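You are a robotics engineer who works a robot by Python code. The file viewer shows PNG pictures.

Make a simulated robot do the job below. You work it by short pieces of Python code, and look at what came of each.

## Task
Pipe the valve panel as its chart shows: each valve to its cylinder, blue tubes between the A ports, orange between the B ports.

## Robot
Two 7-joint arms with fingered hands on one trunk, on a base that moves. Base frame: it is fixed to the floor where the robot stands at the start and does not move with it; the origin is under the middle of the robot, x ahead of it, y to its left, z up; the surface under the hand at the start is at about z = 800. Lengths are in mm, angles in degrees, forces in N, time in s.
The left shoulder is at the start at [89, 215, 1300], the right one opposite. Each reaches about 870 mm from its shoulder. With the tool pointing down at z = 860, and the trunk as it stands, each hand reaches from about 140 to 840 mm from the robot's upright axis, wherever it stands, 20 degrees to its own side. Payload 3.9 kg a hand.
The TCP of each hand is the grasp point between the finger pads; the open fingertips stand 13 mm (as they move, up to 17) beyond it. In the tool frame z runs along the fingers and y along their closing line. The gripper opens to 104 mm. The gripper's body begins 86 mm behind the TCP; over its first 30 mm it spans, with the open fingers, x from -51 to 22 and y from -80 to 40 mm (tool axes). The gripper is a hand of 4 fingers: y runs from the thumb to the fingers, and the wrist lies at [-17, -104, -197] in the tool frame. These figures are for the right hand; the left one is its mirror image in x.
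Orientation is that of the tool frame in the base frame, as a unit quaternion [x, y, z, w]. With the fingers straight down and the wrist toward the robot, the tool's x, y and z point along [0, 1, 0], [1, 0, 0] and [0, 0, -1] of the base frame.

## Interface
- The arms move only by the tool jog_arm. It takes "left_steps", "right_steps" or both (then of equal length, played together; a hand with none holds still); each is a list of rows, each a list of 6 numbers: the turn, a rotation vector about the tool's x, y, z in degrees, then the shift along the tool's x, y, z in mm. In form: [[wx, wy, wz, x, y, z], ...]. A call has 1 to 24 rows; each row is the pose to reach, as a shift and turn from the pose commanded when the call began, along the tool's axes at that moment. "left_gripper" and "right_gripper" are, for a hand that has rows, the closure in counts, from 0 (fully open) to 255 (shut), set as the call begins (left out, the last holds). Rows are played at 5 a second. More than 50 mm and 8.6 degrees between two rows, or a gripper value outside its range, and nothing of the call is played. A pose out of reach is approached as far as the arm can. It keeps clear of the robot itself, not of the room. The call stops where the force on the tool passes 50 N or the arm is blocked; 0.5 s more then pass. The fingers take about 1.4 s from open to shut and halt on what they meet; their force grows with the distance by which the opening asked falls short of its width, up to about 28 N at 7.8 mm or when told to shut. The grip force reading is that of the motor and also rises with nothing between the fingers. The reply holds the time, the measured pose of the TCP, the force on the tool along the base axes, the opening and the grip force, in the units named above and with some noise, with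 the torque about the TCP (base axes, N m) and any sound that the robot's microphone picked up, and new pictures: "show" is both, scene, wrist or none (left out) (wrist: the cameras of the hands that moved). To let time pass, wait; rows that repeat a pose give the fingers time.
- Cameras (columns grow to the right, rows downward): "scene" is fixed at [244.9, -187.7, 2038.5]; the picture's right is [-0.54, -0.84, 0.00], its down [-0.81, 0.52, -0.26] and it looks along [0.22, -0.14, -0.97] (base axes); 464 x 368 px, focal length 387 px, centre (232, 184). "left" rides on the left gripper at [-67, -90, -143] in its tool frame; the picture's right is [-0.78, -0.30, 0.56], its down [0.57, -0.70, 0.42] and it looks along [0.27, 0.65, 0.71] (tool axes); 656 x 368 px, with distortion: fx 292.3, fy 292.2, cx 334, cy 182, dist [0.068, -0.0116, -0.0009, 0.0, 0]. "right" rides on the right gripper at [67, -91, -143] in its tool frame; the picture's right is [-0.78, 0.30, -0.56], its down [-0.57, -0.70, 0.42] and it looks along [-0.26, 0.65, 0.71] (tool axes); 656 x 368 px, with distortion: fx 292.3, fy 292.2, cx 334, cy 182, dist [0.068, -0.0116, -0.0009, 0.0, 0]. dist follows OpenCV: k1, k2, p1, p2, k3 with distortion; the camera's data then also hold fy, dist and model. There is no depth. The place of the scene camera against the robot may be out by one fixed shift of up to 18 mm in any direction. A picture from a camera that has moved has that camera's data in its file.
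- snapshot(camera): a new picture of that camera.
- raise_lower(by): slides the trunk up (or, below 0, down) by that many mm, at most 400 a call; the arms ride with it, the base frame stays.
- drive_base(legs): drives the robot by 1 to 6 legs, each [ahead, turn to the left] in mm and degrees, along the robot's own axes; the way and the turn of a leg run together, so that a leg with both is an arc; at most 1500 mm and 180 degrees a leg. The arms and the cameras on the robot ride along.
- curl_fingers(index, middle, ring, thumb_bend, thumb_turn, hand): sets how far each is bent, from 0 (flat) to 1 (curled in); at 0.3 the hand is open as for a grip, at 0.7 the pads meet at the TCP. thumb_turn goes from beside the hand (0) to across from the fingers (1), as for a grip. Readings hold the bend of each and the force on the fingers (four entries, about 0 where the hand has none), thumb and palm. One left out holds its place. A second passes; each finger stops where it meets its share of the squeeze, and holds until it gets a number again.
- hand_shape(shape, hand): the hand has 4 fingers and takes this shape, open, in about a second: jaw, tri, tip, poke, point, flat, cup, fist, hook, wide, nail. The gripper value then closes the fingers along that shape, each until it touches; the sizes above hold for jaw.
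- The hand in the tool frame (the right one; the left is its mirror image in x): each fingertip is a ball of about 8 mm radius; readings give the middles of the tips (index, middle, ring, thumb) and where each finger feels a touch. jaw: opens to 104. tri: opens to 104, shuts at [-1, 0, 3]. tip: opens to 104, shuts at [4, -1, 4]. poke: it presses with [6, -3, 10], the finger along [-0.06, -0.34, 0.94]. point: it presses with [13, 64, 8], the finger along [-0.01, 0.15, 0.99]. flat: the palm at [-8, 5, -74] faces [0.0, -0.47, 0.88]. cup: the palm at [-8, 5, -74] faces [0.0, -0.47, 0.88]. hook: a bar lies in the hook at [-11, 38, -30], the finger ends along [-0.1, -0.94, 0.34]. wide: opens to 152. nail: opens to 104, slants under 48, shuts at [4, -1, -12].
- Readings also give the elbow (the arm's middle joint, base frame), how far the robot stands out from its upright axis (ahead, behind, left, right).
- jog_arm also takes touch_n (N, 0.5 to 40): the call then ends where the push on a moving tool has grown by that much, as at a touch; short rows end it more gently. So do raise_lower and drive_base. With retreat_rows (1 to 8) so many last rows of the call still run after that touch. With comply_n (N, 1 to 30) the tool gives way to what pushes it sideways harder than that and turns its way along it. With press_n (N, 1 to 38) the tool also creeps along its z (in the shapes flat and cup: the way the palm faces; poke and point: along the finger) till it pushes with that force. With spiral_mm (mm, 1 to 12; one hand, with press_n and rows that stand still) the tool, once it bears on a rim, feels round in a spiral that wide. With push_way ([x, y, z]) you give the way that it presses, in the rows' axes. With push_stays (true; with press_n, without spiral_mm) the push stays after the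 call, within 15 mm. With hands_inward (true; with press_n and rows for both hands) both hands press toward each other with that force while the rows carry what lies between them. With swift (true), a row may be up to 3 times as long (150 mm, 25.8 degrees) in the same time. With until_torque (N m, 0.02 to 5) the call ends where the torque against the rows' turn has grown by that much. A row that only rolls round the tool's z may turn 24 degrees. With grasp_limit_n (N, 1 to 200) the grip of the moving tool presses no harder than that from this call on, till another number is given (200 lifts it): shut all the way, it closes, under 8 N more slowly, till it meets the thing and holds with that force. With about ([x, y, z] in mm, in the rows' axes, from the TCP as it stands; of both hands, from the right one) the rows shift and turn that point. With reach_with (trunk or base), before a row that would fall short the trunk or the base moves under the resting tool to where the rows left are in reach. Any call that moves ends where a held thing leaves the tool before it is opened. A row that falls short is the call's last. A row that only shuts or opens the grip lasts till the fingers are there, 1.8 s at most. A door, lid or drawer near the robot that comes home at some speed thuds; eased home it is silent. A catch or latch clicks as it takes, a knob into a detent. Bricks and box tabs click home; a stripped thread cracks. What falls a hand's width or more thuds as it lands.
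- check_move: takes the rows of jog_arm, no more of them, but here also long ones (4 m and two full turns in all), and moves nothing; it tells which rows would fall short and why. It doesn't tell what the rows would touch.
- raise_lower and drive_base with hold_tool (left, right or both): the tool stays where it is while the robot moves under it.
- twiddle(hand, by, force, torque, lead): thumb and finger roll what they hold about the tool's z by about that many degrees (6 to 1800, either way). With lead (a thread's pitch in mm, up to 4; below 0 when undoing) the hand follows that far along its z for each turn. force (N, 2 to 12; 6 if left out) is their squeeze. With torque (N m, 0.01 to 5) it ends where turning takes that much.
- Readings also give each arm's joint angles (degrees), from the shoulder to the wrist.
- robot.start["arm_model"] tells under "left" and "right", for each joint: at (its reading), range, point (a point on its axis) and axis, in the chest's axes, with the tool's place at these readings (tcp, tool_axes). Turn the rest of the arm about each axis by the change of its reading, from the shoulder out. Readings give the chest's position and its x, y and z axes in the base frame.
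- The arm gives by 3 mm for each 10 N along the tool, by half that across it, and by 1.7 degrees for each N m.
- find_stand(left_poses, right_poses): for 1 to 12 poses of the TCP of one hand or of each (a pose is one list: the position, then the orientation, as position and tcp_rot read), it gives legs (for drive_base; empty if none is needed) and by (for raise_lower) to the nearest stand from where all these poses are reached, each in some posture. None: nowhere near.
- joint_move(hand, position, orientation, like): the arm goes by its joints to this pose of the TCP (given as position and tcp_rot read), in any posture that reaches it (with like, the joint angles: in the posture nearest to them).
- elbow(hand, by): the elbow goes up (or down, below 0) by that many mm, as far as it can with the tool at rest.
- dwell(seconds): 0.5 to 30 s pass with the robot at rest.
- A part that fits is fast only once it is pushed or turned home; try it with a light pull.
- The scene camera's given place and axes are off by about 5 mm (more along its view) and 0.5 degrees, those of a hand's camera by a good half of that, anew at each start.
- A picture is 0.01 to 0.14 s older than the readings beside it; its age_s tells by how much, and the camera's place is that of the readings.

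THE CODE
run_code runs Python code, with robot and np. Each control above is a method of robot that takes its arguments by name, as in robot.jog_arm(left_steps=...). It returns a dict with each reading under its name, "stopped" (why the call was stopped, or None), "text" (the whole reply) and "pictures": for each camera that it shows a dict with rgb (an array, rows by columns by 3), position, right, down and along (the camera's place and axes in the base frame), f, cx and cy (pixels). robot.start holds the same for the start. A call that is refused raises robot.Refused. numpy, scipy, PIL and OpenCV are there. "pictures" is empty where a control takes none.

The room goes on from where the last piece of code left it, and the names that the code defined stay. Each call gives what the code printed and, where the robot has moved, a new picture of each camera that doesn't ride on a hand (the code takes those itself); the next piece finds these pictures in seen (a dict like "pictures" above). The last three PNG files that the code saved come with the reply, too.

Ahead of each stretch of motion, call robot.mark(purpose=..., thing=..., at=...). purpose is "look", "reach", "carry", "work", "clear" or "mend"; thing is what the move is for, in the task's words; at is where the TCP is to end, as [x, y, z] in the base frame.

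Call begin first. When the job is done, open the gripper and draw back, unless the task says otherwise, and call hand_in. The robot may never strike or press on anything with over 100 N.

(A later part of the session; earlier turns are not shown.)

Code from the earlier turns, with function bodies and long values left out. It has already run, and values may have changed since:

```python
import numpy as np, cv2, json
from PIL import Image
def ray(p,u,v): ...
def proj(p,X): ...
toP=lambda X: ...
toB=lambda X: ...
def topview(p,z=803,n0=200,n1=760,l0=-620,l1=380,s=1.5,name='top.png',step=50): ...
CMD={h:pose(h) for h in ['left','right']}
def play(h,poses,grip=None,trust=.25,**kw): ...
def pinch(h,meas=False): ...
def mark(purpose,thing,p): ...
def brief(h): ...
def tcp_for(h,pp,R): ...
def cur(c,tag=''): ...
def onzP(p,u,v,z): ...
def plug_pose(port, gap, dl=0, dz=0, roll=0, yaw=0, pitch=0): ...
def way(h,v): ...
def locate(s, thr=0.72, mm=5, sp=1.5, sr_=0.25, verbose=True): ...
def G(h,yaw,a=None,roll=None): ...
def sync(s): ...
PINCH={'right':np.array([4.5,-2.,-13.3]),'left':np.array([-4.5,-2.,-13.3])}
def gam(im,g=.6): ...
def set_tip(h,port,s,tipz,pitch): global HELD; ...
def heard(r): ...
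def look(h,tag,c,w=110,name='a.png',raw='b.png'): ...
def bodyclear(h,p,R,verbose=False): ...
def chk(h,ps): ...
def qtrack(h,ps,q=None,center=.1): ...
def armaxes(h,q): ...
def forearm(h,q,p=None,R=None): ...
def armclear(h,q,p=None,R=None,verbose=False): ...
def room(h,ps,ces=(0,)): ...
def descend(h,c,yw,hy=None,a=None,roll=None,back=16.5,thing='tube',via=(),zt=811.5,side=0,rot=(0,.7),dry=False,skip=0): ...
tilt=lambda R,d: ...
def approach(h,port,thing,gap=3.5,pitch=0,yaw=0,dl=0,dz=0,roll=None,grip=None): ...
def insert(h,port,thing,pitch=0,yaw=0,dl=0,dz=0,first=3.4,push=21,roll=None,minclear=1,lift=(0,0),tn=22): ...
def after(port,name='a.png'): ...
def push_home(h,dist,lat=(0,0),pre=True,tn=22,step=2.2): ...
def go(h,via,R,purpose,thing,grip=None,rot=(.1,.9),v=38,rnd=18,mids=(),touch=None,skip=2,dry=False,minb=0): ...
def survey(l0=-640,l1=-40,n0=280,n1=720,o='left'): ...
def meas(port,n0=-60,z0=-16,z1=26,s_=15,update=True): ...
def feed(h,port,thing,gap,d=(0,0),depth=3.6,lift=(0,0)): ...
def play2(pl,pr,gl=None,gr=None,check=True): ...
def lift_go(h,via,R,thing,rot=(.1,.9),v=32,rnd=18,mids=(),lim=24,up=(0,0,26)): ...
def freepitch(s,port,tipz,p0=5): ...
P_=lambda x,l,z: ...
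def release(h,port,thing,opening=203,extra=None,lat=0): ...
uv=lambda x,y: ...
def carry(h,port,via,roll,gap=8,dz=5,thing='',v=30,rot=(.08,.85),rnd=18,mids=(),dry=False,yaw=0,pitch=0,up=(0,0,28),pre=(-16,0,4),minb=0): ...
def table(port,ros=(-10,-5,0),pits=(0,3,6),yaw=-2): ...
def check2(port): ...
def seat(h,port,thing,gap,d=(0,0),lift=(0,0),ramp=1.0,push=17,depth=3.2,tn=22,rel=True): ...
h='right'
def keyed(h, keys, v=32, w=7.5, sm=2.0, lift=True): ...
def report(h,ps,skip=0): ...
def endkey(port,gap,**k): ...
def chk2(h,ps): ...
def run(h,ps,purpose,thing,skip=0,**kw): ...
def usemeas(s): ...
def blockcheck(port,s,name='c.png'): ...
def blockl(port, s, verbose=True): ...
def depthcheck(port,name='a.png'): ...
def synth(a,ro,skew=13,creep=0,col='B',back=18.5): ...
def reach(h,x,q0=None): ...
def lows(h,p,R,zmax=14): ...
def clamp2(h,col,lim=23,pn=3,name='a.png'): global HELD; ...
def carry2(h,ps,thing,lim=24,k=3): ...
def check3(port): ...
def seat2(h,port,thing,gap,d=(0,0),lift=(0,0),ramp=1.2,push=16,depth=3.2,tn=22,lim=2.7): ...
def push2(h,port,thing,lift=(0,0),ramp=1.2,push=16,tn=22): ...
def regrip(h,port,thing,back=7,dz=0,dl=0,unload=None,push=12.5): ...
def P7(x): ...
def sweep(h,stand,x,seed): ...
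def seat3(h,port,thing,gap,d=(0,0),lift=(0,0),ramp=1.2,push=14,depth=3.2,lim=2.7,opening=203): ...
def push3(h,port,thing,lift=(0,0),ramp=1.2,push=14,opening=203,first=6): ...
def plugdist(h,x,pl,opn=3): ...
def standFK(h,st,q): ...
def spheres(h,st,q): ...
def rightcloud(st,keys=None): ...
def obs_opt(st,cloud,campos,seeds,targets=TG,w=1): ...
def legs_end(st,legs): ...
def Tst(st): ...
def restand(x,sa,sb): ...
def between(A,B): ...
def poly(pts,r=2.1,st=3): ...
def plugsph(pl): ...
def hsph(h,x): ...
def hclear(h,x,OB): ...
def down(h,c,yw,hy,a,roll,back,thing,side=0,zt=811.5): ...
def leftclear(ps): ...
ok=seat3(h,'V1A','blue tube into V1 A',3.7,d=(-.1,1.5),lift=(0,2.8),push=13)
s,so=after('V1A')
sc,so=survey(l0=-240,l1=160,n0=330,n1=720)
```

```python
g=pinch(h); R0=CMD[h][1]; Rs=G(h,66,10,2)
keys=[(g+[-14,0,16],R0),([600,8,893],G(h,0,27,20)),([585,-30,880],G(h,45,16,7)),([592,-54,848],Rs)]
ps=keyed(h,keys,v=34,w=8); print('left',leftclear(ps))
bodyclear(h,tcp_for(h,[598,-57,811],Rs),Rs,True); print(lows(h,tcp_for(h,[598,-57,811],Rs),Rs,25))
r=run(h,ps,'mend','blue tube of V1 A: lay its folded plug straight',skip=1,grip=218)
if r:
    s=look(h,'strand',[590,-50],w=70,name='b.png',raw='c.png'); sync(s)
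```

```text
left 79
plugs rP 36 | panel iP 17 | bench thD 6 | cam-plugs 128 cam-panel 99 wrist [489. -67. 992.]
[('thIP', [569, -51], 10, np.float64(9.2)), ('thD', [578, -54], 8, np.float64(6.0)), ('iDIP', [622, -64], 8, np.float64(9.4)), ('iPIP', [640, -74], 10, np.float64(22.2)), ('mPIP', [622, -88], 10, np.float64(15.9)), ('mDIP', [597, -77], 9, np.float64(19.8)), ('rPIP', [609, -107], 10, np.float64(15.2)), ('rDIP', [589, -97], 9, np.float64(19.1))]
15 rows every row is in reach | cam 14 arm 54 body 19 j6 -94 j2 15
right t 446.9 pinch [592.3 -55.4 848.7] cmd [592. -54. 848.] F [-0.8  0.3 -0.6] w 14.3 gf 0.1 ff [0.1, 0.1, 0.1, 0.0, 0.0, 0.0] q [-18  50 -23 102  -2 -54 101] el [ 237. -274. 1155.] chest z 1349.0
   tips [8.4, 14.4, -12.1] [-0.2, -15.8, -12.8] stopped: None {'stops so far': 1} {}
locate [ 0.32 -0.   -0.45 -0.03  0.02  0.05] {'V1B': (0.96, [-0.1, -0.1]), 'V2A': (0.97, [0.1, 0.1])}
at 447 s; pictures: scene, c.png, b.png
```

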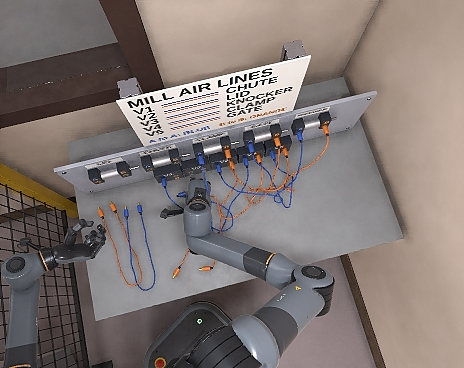

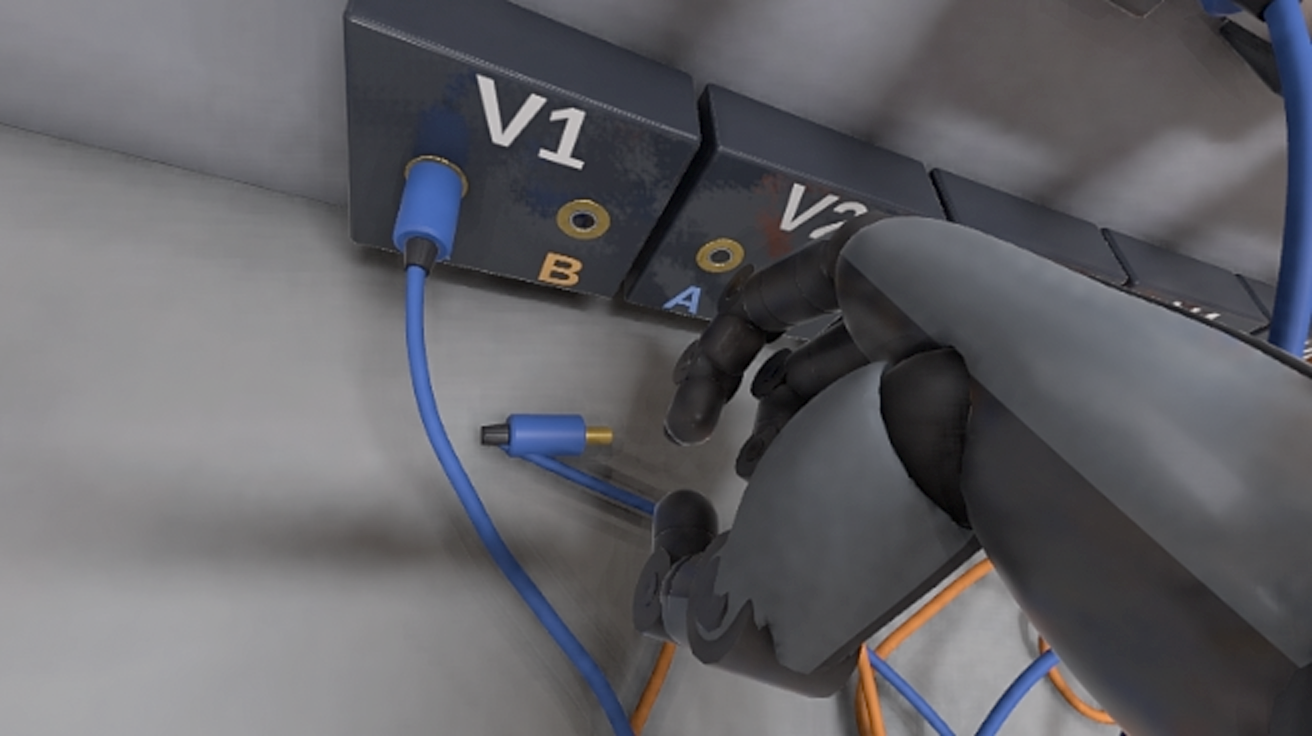

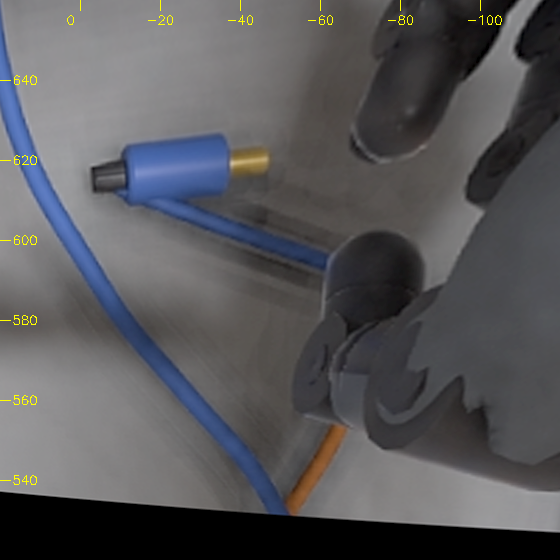

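```python
import inspect
sc,so=survey(l0=-260,l1=340,n0=280,n1=720)
s=cur('right','hov'); Image.fromarray(cv2.resize(gam(s['p']['rgb']),None,fx=2,fy=2,interpolation=cv2.INTER_CUBIC)).save('c.png')
brief('right'); brief('left'); print(h, PINCH)
```

```text
right t 446.9 pinch [592.3 -55.4 848.7] cmd [592.3 -54.  847.6] F [-0.8  0.3 -0.6] w 14.3 gf 0.1 ff [0.1, 0.1, 0.1, 0.0, 0.0, 0.0] q [-18  50 -23 102  -2 -54 101] el [ 237. -274. 1155.] chest z 1349.0
   tips [8.4, 14.4, -12.1] [-0.2, -15.8, -12.8] stopped: None {'stops so far': 1} {}
left t 446.9 pinch [546.9 221.4 970.5] cmd [548.4 221.1 970.3] F [-0.2  0.2  0.3] w 19.4 gf 0.0 ff [0.0, 0.0, 0.1, 0.0, 0.1, 0.0] q [ 39   2 -36  36 -77  71 -68] el [ 137.  396. 1137.] chest z 1349.0
   tips [-10.0, 17.3, -12.4] [1.2, -19.2, -13.3] stopped: None {'stops so far': 1} {}
right {'right': array([  4.5,  -2. , -13.3]), 'left': array([ -4.5,  -2. , -13.3])}
at 447 s; pictures: a.png, b.png, c.png
```

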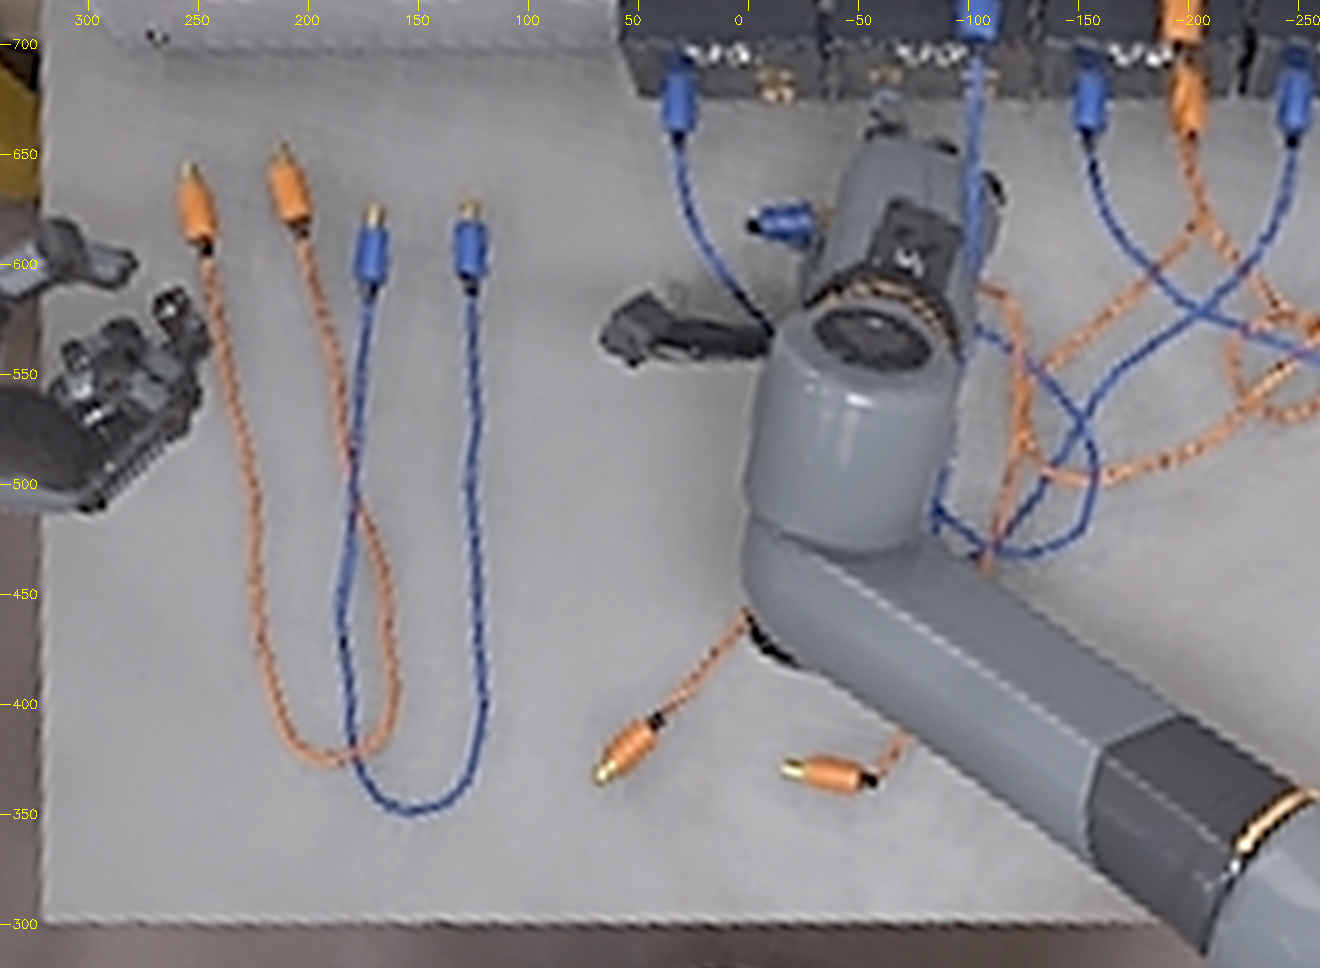

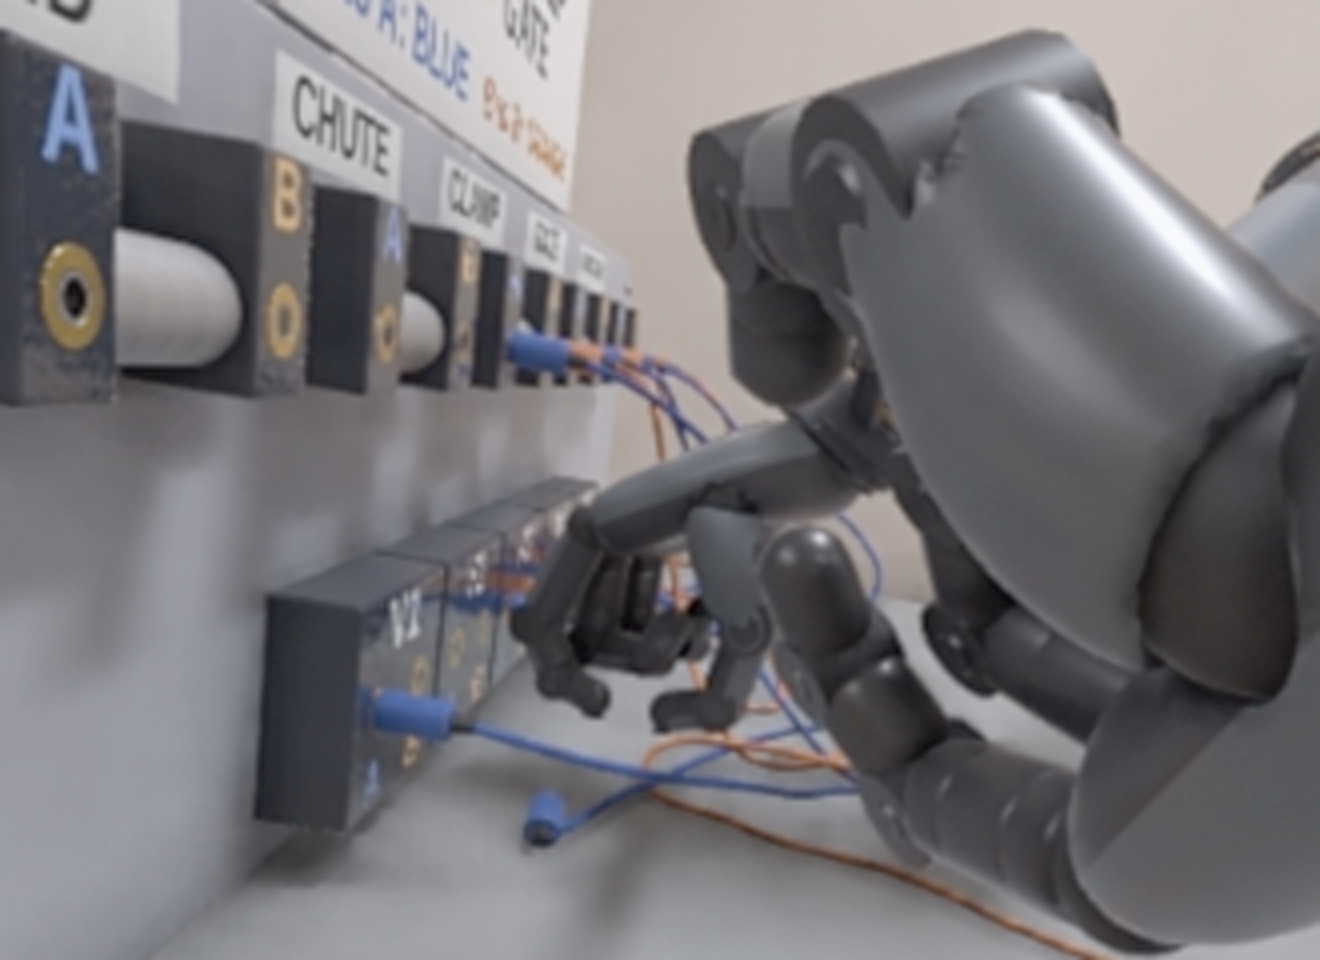

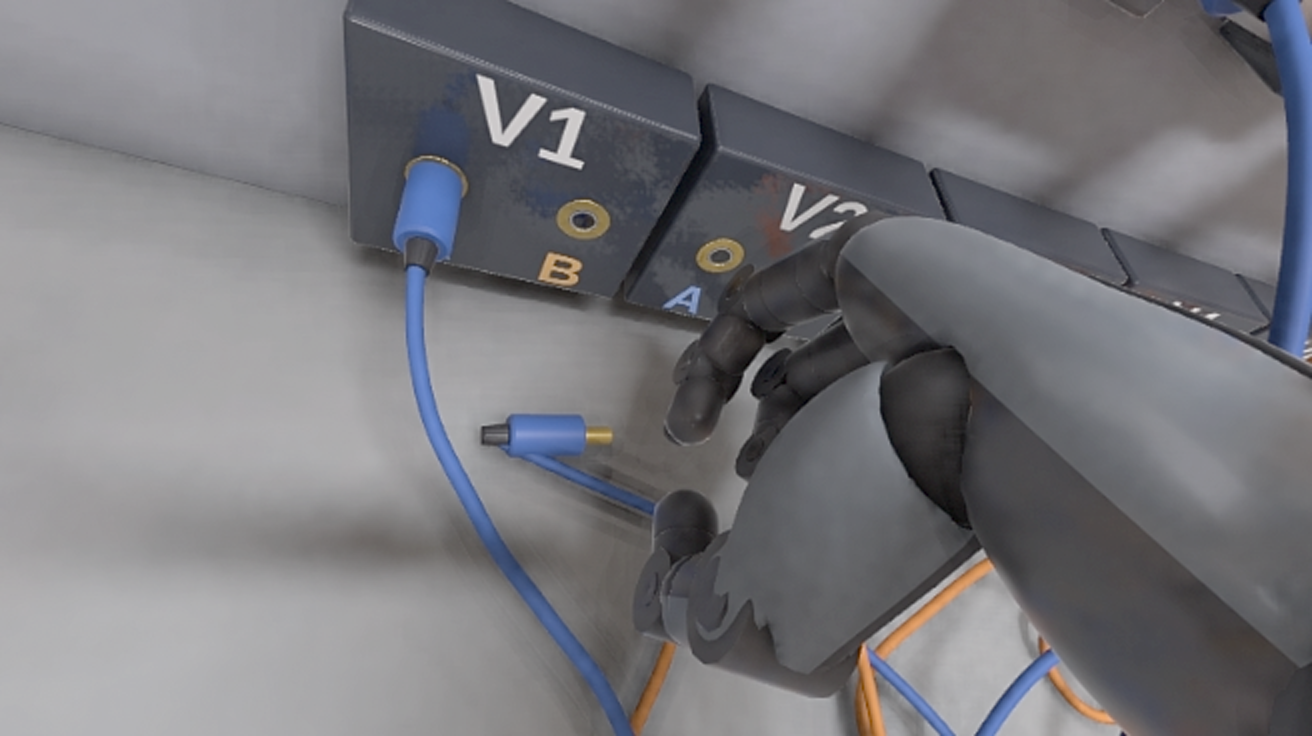

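```python
locate(s,verbose=True); print('true pinch',s['true'][0]+s['true'][1]@PINCH[h])
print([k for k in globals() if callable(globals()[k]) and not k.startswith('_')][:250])
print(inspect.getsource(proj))
```

```text
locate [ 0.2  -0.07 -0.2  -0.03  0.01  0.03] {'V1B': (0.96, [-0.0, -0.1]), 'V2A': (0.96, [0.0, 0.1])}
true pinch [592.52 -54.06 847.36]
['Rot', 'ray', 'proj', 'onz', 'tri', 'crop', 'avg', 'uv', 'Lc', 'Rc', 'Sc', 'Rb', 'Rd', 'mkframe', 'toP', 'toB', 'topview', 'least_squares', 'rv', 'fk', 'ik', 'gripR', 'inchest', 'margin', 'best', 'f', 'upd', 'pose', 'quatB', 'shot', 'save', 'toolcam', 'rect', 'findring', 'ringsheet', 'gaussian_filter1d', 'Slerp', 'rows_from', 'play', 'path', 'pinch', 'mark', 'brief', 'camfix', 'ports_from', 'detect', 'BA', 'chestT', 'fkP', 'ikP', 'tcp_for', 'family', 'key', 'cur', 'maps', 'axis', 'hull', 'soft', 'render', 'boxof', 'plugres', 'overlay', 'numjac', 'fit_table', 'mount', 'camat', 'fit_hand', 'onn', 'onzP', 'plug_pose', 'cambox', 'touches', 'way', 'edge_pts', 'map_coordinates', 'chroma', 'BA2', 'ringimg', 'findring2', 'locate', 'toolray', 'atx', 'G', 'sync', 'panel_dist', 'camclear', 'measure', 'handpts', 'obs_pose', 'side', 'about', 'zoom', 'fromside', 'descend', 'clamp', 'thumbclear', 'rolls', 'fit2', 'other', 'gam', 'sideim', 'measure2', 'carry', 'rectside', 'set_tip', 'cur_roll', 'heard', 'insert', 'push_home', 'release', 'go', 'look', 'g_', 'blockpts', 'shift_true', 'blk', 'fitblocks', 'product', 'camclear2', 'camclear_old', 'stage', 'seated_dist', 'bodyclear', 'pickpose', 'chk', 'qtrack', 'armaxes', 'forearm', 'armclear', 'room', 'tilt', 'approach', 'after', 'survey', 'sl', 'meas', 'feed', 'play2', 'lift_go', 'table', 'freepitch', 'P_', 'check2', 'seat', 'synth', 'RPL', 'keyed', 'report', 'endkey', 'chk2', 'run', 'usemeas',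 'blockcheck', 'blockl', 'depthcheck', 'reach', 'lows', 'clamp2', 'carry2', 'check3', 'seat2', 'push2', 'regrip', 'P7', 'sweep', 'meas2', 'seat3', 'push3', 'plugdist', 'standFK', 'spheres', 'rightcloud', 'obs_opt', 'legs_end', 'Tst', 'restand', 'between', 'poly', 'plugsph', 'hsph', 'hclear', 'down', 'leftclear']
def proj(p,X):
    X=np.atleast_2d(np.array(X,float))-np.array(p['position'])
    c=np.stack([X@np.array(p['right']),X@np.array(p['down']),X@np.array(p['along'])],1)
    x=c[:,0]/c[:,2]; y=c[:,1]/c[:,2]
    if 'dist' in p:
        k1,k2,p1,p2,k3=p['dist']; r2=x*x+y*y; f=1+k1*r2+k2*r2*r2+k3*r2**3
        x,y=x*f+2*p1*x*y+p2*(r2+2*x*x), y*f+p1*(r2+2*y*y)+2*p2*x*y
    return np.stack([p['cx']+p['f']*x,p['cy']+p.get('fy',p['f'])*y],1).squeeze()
at 447 s; pictures: none, as the robot has not moved
```

```python
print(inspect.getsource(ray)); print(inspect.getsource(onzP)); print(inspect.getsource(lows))
# right cam points (2x image)
pr=np.array([[540,461],[580,478],[620,496],[652,508]])/2
# left cam points (b.png: flipped, crop [20:260,130:460], x4)
plb=np.array([[568,828],[600,808],[640,790],[690,765],[725,750]])
pl=np.stack([655-((plb[:,0]+.5)/4-.5+130),367-((plb[:,1]+.5)/4-.5+20)],1)
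oR=toP(s['pk']['position']); oL=toP(so['pk']['position'])
dL=np.array([toP(ray(so['pk'],*u)) for u in pl]) if len(inspect.signature(ray).parameters)==3 else np.array([toP(ray(so['pk'],u)) for u in pl])
for u in pr:
    d=toP(ray(s['pk'],*u)) if len(inspect.signature(ray).parameters)==3 else toP(ray(s['pk'],u))
    best_=None
    for t in np.arange(120,260,.25):
        X=oR+t*d/np.linalg.norm(d); q=proj(so['pk'],toB(X))
        # distance to polyline
        dd=min(np.linalg.norm(q-(a+np.clip((q-a)@(b-a)/((b-a)@(b-a)),0,1)*(b-a))) for a,b in zip(pl[:-1],pl[1:]))
        if best_ is None or dd<best_[0]: best_=(dd,X)
    print(u,round(best_[0],2),best_[1].round(1), 'on z=803',(oR+d*(803-oR[2])/d[2]).round(1))
```

```text
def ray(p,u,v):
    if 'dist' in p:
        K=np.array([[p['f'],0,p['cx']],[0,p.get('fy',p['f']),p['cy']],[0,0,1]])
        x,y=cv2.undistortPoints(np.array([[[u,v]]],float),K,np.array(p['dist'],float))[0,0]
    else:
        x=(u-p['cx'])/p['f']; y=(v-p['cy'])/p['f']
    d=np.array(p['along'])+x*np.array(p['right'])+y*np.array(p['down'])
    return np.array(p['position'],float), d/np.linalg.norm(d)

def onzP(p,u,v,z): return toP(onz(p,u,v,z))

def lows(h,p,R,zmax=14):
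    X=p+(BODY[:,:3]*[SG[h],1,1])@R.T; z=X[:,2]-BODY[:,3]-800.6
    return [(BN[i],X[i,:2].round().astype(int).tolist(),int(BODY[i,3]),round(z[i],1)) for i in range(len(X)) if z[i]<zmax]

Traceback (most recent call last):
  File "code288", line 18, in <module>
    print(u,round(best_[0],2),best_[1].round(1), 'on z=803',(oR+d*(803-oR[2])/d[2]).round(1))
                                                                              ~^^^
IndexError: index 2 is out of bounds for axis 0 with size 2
at 447 s; pictures: none, as the robot has not moved
```

```python
def strand3(sa,pa,sb,pb,t0=100,t1=400):
    o=toP(sa['pk']['position']); out=[]
    for u in pa:
        d=toP(ray(sa['pk'],*u)[1]); T=np.arange(t0,t1,.25); X=o+T[:,None]*d; Q=proj(sb['pk'],toB(X))
        D=np.min([np.linalg.norm(Q-(a+np.clip((Q-a)@(b-a)/((b-a)@(b-a)),0,1)[:,None]*(b-a)),axis=1) for a,b in zip(pb[:-1],pb[1:])],0)
        i=D.argmin(); out.append(X[i]); print(u,round(D[i],2),X[i].round(1),'on z=803',(o+d*(803-o[2])/d[2]).round(1))
    return np.array(out)
SP=strand3(s,pr,so,pl)
print(lows(h,tcp_for(h,[596,-56,808],Rs),Rs,25))
bodyclear(h,tcp_for(h,[596,-56,808],Rs),Rs,True)
print(Rs.round(2))
```

```text
[270.  230.5] 0.24 [607.2 -22.1 807.7] on z=803 [609.1 -23.1 803. ]
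[290. 239.] 0.03 [602.8 -35.6 807.2] on z=803 [604.3 -36.8 803. ]
[310. 248.] 0.02 [597.6 -49.4 807.3] on z=803 [599.1 -51.  803. ]
[326. 254.] 0.01 [595.  -61.9 804.9] on z=803 [595.6 -62.7 803. ]
[('thIP', [567, -50], 10, np.float64(6.2)), ('thD', [576, -53], 8, np.float64(3.0)), ('iDIP', [620, -63], 8, np.float64(6.4)), ('iPIP', [638, -73], 10, np.float64(19.2)), ('mPIP', [620, -87], 10, np.float64(12.9)), ('mDIP', [595, -76], 9, np.float64(16.8)), ('rPIP', [607, -106], 10, np.float64(12.2)), ('rDIP', [587, -96], 9, np.float64(16.1))]
plugs rMCP 37 | panel iP 19 | bench thD 3 | cam-plugs 128 cam-panel 99 wrist [487. -66. 989.]
[[ 0.41  0.91  0.04]
 [ 0.9  -0.41  0.17]
 [ 0.17 -0.03 -0.98]]
at 447 s; pictures: none, as the robot has not moved
```

```python
sync(s); g=np.array([596.,-56,811.5])
ps=keyed(h,[(g+[0,0,20],Rs),(g+[0,0,6],Rs)],v=16); fin=[(tcp_for(h,g+[0,0,z],Rs),Rs) for z in(3,0,-2,-3.5)]
print(chk(h,ps+fin)[:100])
mark('mend','blue tube of V1: take its strand to lay the folded free plug out',tcp_for(h,g,Rs))
r=play(h,ps,trust=0); brief(h)
if not r['stopped']:
    r=play(h,fin,touch_n=2.5,trust=0); brief(h)
s=cur('right','dn'); Image.fromarray(cv2.resize(gam(s['p']['rgb']),None,fx=2,fy=2,interpolation=cv2.INTER_CUBIC)).save('c.png')
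so=cur('left','dn'); Image.fromarray(cv2.resize(gam(so['p']['rgb'])[::-1,::-1][150:270,230:400],None,fx=7,fy=7,interpolation=cv2.INTER_CUBIC)).save('b.png')
```

```text
every row is in reach
right t 447.9 pinch [595.4 -57.4 817.8] cmd [596.  -56.  817.5] F [-0.8 -0.7  0.2] w 14.3 gf 0.1 ff [0.0, 0.1, 0.0, 0.1, 0.0, 0.0] q [-16  48 -26  96  -4 -50 103] el [ 243. -263. 1149.] chest z 1348.7
   tips [8.4, 14.4, -12.1] [-0.2, -15.8, -12.8] stopped: None {'stops so far': 1} {}
right t 449.0 pinch [595.5 -56.8 809.2] cmd [596. -56. 808.] F [0.4 0.1 2.3] w 14.7 gf 0.0 ff [0.1, 0.1, 0.1, 0.0, 1.3, 0.0] q [-15  47 -26  93  -5 -49 103] el [ 242. -259. 1146.] chest z 1348.7
   tips [8.4, 14.4, -12.1] [-0.2, -15.8, -12.8] stopped: None {'stops so far': 1} {'right_touch': [None, None, None, [-4.6, -9.5, -4.6]]}
at 449 s; pictures: scene, c.png, b.png
```

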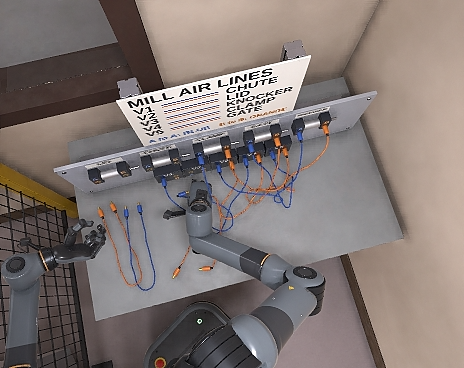

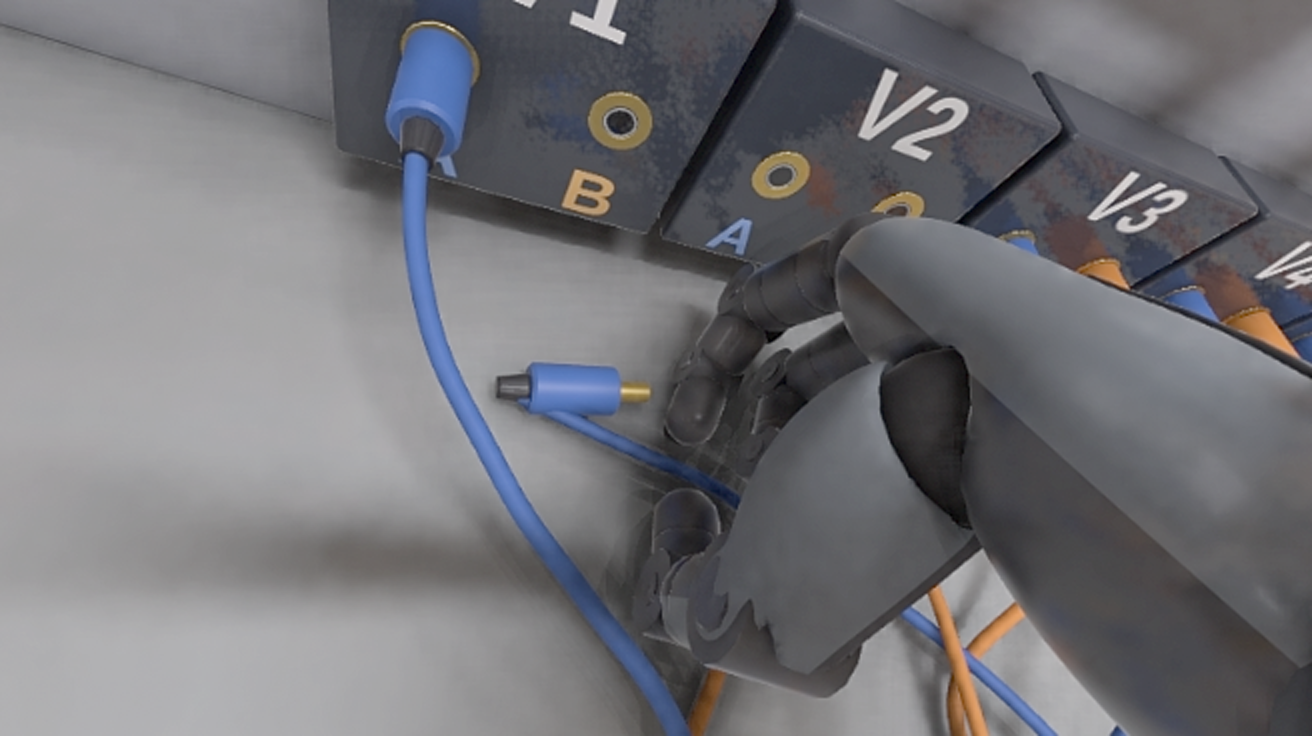

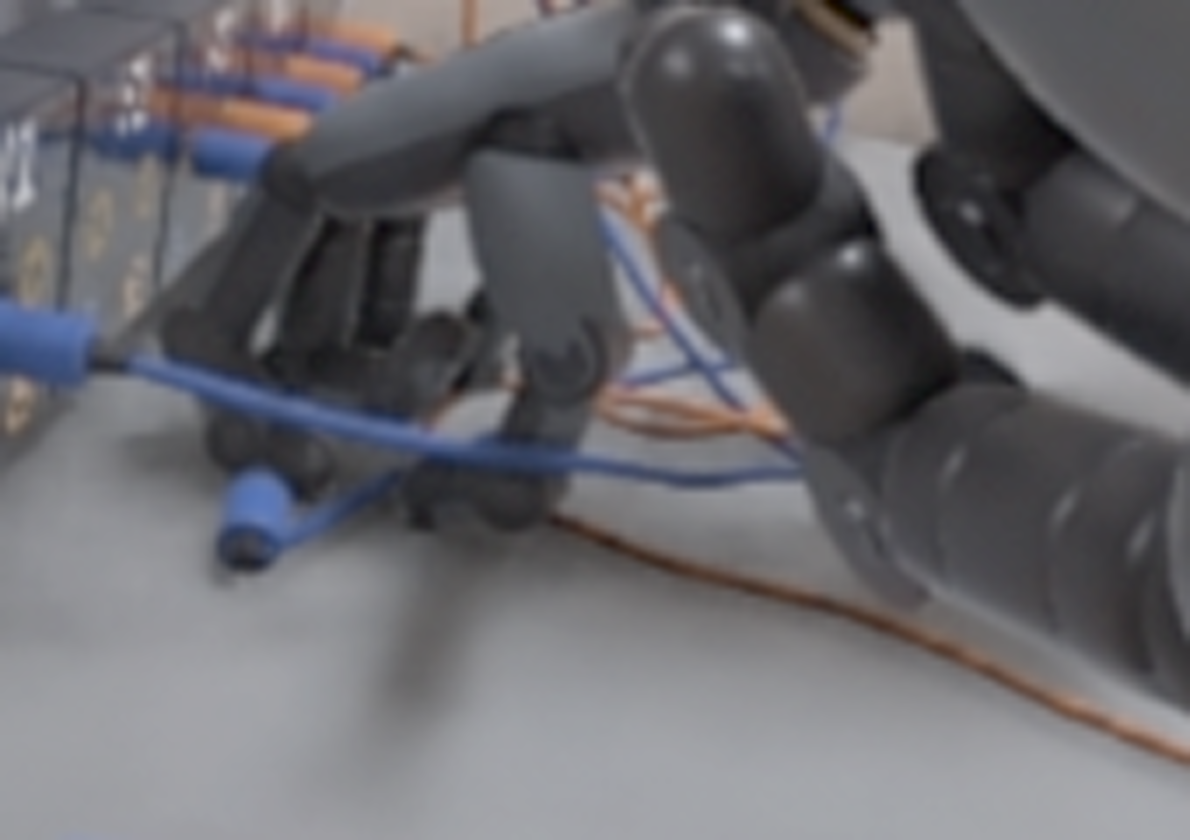

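```python
r=play(h,[CMD[h]],grip=255,grasp_limit_n=8,press_n=3,push_way=way(h,[0,0,-1])); brief(h)
s=cur('right','cl'); Image.fromarray(cv2.resize(gam(s['p']['rgb'][130:330,220:440]),None,fx=5,fy=5,interpolation=cv2.INTER_CUBIC)).save('c.png')
so=cur('left','cl'); Image.fromarray(cv2.resize(gam(so['p']['rgb'])[::-1,::-1][150:270,230:400],None,fx=7,fy=7,interpolation=cv2.INTER_CUBIC)).save('b.png')
```

```text
right t 450.3 pinch [595.4 -56.7 809.3] cmd [595.4 -56.7 809.3] F [ 0.2 -0.   5.8] w 0.1 gf 8.0 ff [0.8, 0.0, 0.1, 0.0, 3.4, 0.1] q [-15  47 -26  93  -5 -49 103] el [ 242. -257. 1143.] chest z 1348.7
   tips [7.1, 3.8, -10.9] [0.8, -11.1, -13.7] stopped: None {'stops so far': 1} {'right_touch': [[2.7, 8.0, -3.5], None, None, [-4.5, -4.6, -4.8]]}
at 450 s; pictures: scene, c.png, b.png
```

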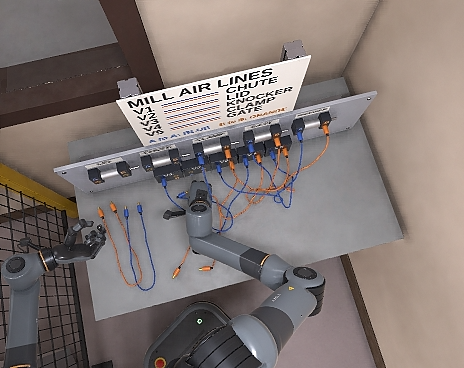

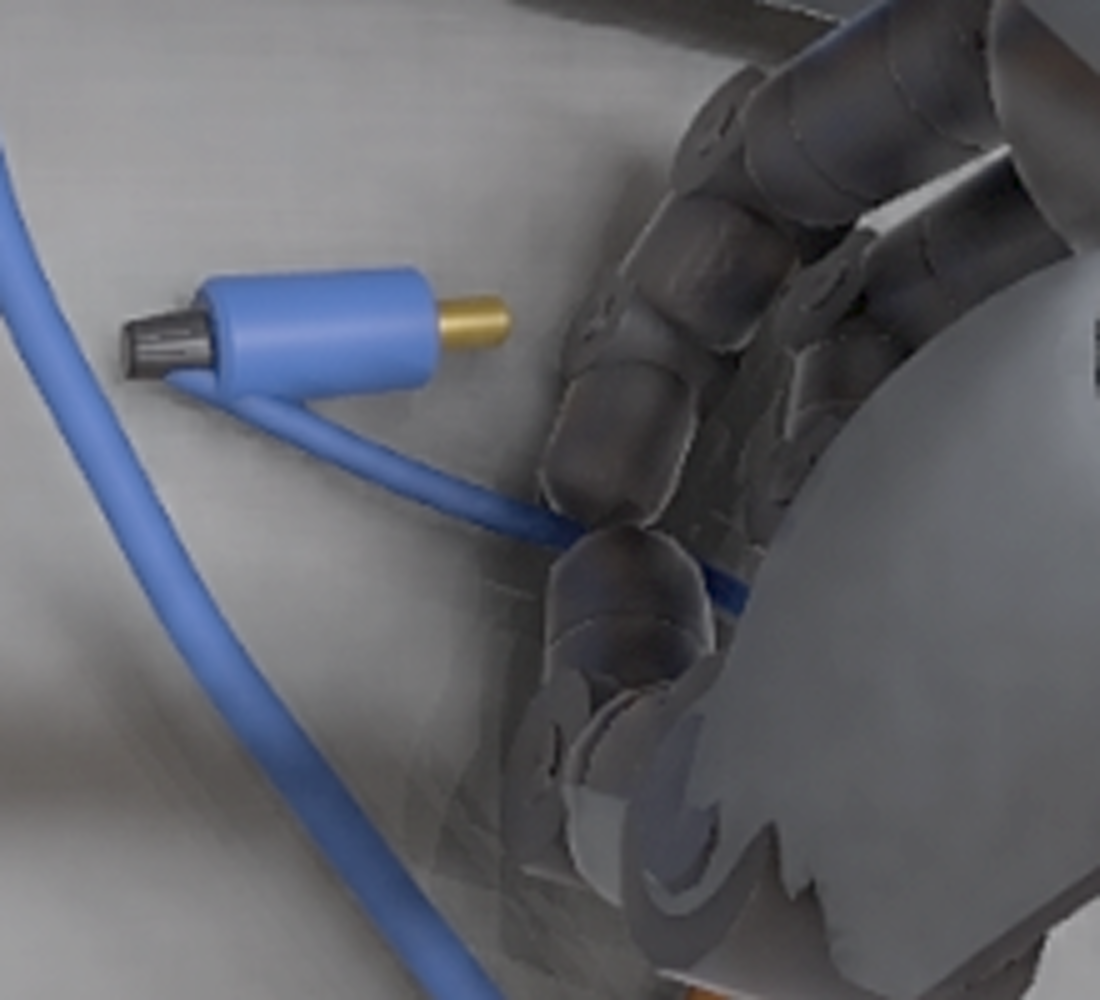

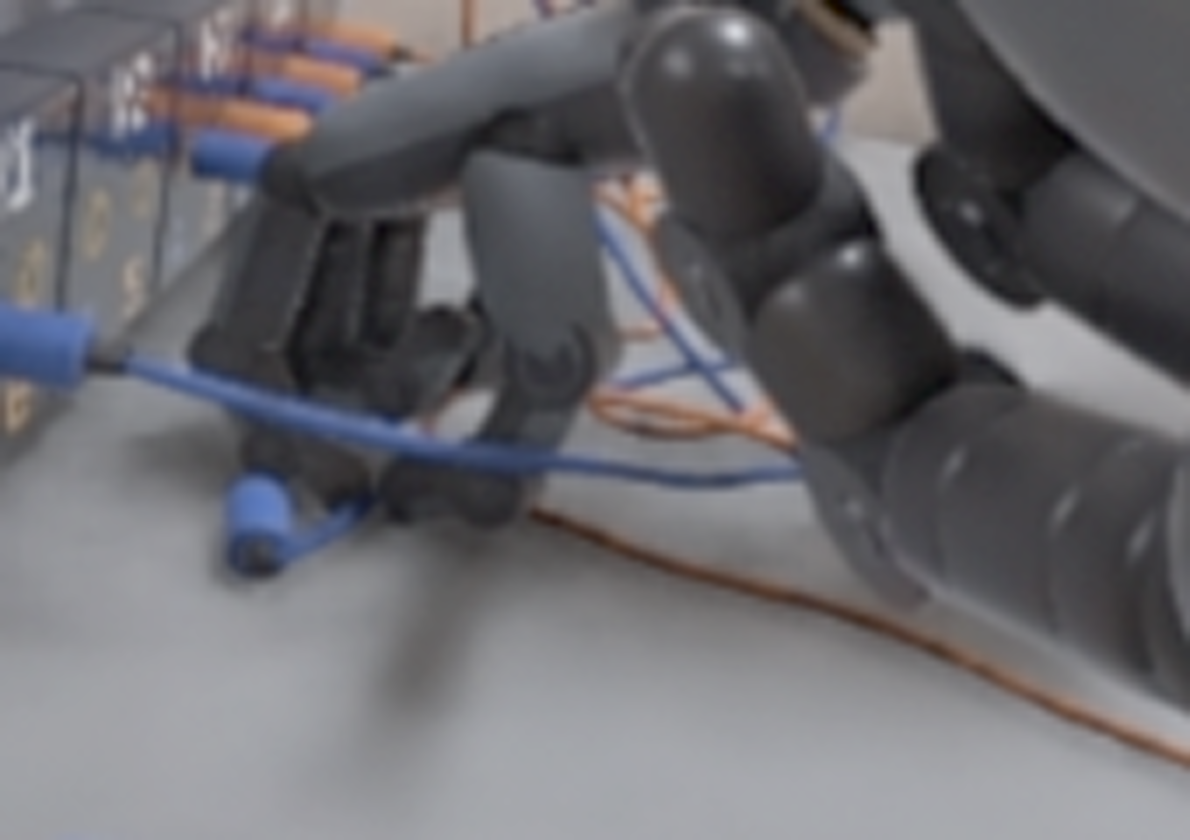

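```python
p,R=CMD[h]; mark('mend','blue tube of V1: lift the strand',p+[0,0,24])
r=play(h,[(p+[0,0,z],R) for z in(4,12,24)],trust=0); brief(h)
s=cur('right','cl'); Image.fromarray(cv2.resize(gam(s['p']['rgb'][130:330,220:440]),None,fx=5,fy=5,interpolation=cv2.INTER_CUBIC)).save('c.png')
so=cur('left','cl'); Image.fromarray(cv2.resize(gam(so['p']['rgb'])[::-1,::-1][150:270,230:400],None,fx=7,fy=7,interpolation=cv2.INTER_CUBIC)).save('b.png')
```

```text
right t 451.4 pinch [595.5 -56.7 830.7] cmd [595.4 -56.7 833.3] F [-0.2  0.2  0.9] w 0.1 gf 3.2 ff [0.1, 0.0, 0.1, 0.1, 0.1, 0.0] q [-17  49 -24  98  -3 -52 102] el [ 240. -267. 1152.] chest z 1348.7
   tips [7.1, 3.8, -10.9] [0.9, -9.9, -12.2] stopped: None {'stops so far': 1} {}
at 451 s; pictures: scene, c.png, b.png
```

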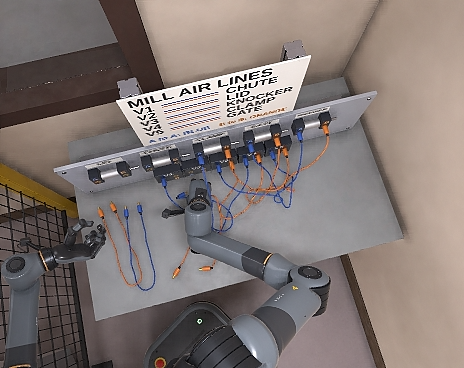

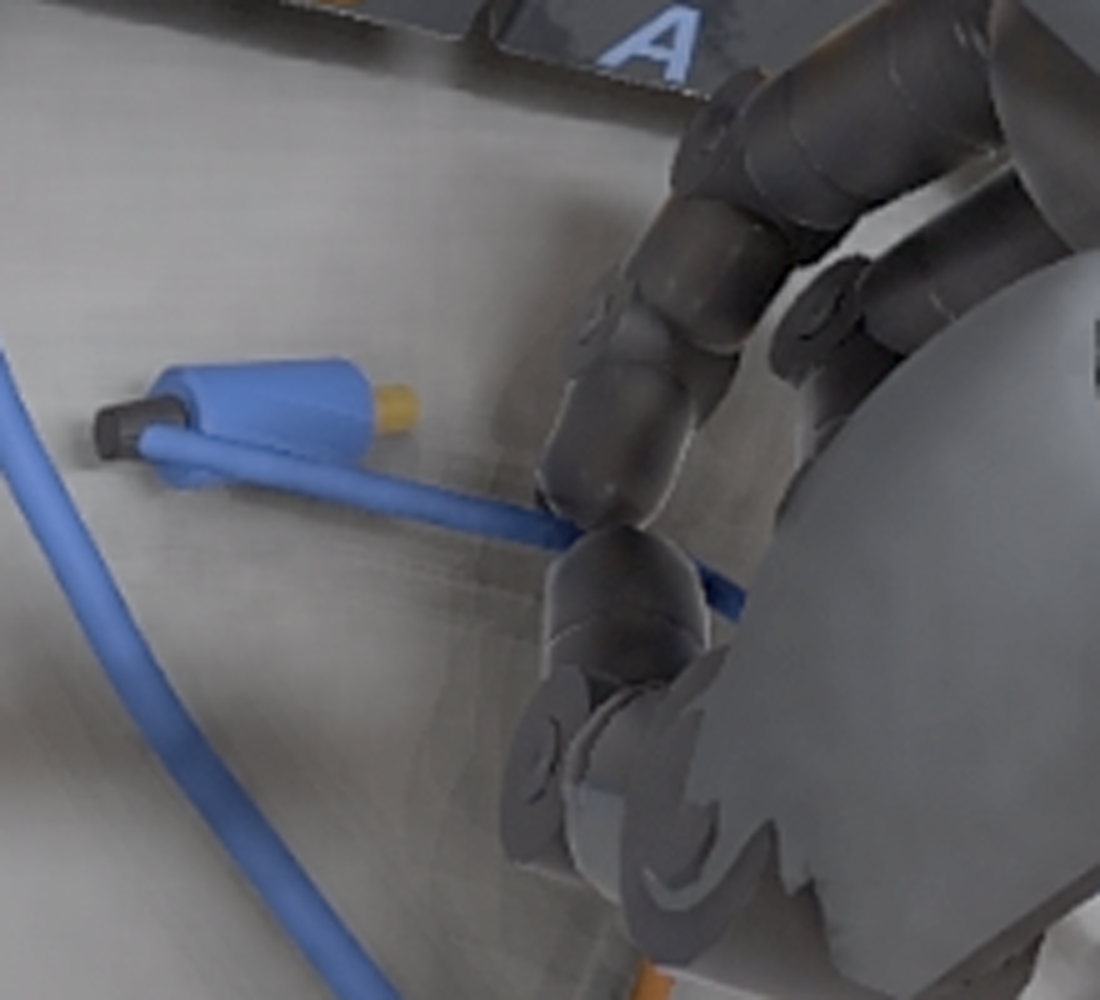

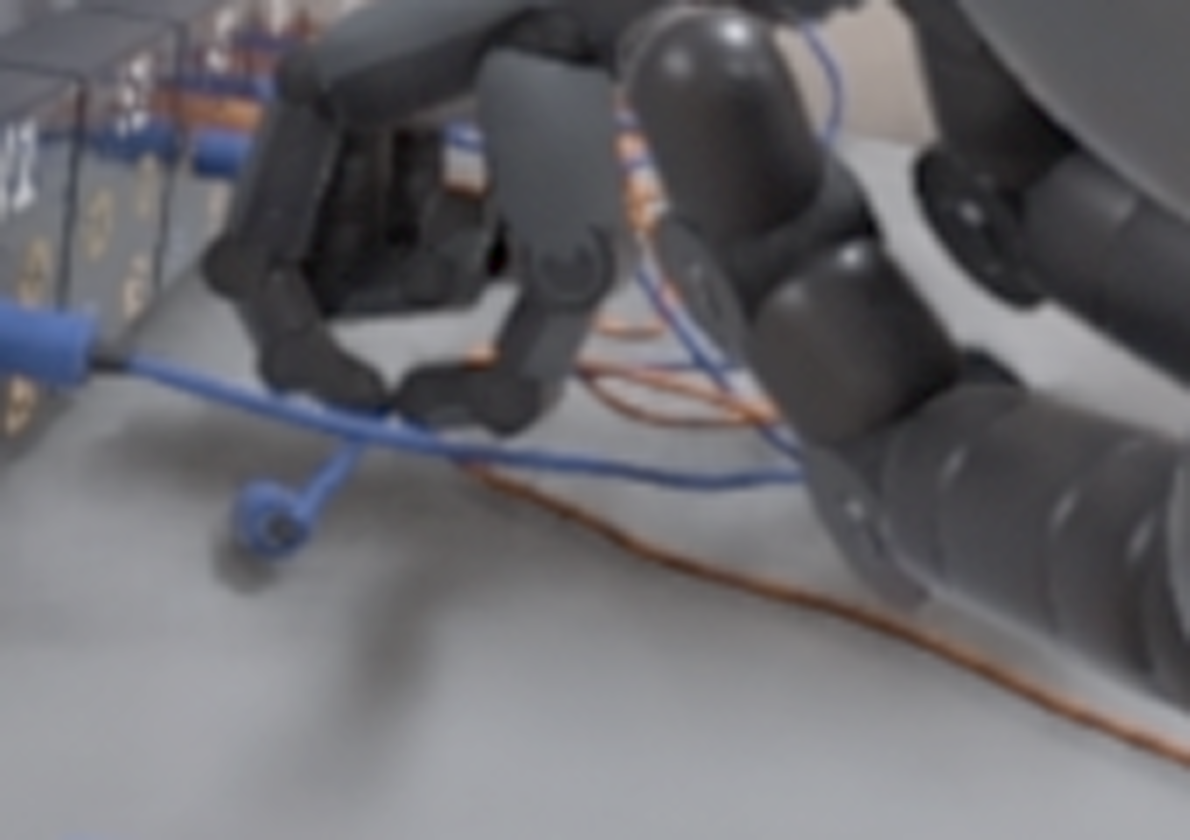

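```python
Rs2=G(h,70,10,2)
ps=keyed(h,[((592,-52,880),Rs),((570,-38,915),Rs),((520,0,915),Rs2),((485,28,895),Rs2)],v=18)
print(leftclear(ps))
r=run(h,ps,'mend','blue tube of V1: lay its free plug out on the open bench')
s=cur('right','cl'); Image.fromarray(cv2.resize(gam(s['p']['rgb']),None,fx=2,fy=2,interpolation=cv2.INTER_CUBIC)).save('c.png')
so=cur('left','cl'); Image.fromarray(cv2.resize(gam(so['p']['rgb'])[::-1,::-1][60:330,200:560],None,fx=3.5,fy=3.5,interpolation=cv2.INTER_CUBIC)).save('b.png')
sc=cur('scene','survey'); Image.fromarray(gam(topview(sc['p'],z=805,l0=-260,l1=340,n0=280,n1=720,s=2.2,name=None,step=50),.8)).save('a.png')
```

```text
130
14 rows every row is in reach | cam 99 arm 61 body 20 j6 -70 j2 48
right t 454.6 pinch [486.7  29.5 893.3] cmd [485.  28. 895.] F [ 0.1  0.6 -1. ] w 0.1 gf 3.7 ff [0.1, 0.0, 0.0, 0.0, 0.0, 0.0] q [-24  47 -31 122 -14 -70 105] el [ 204. -280. 1154.] chest z 1348.3
   tips [7.1, 3.8, -10.9] [1.1, -11.2, -12.4] stopped: None {'stops so far': 1} {}
at 456 s; pictures: scene, c.png, b.png, a.png
```

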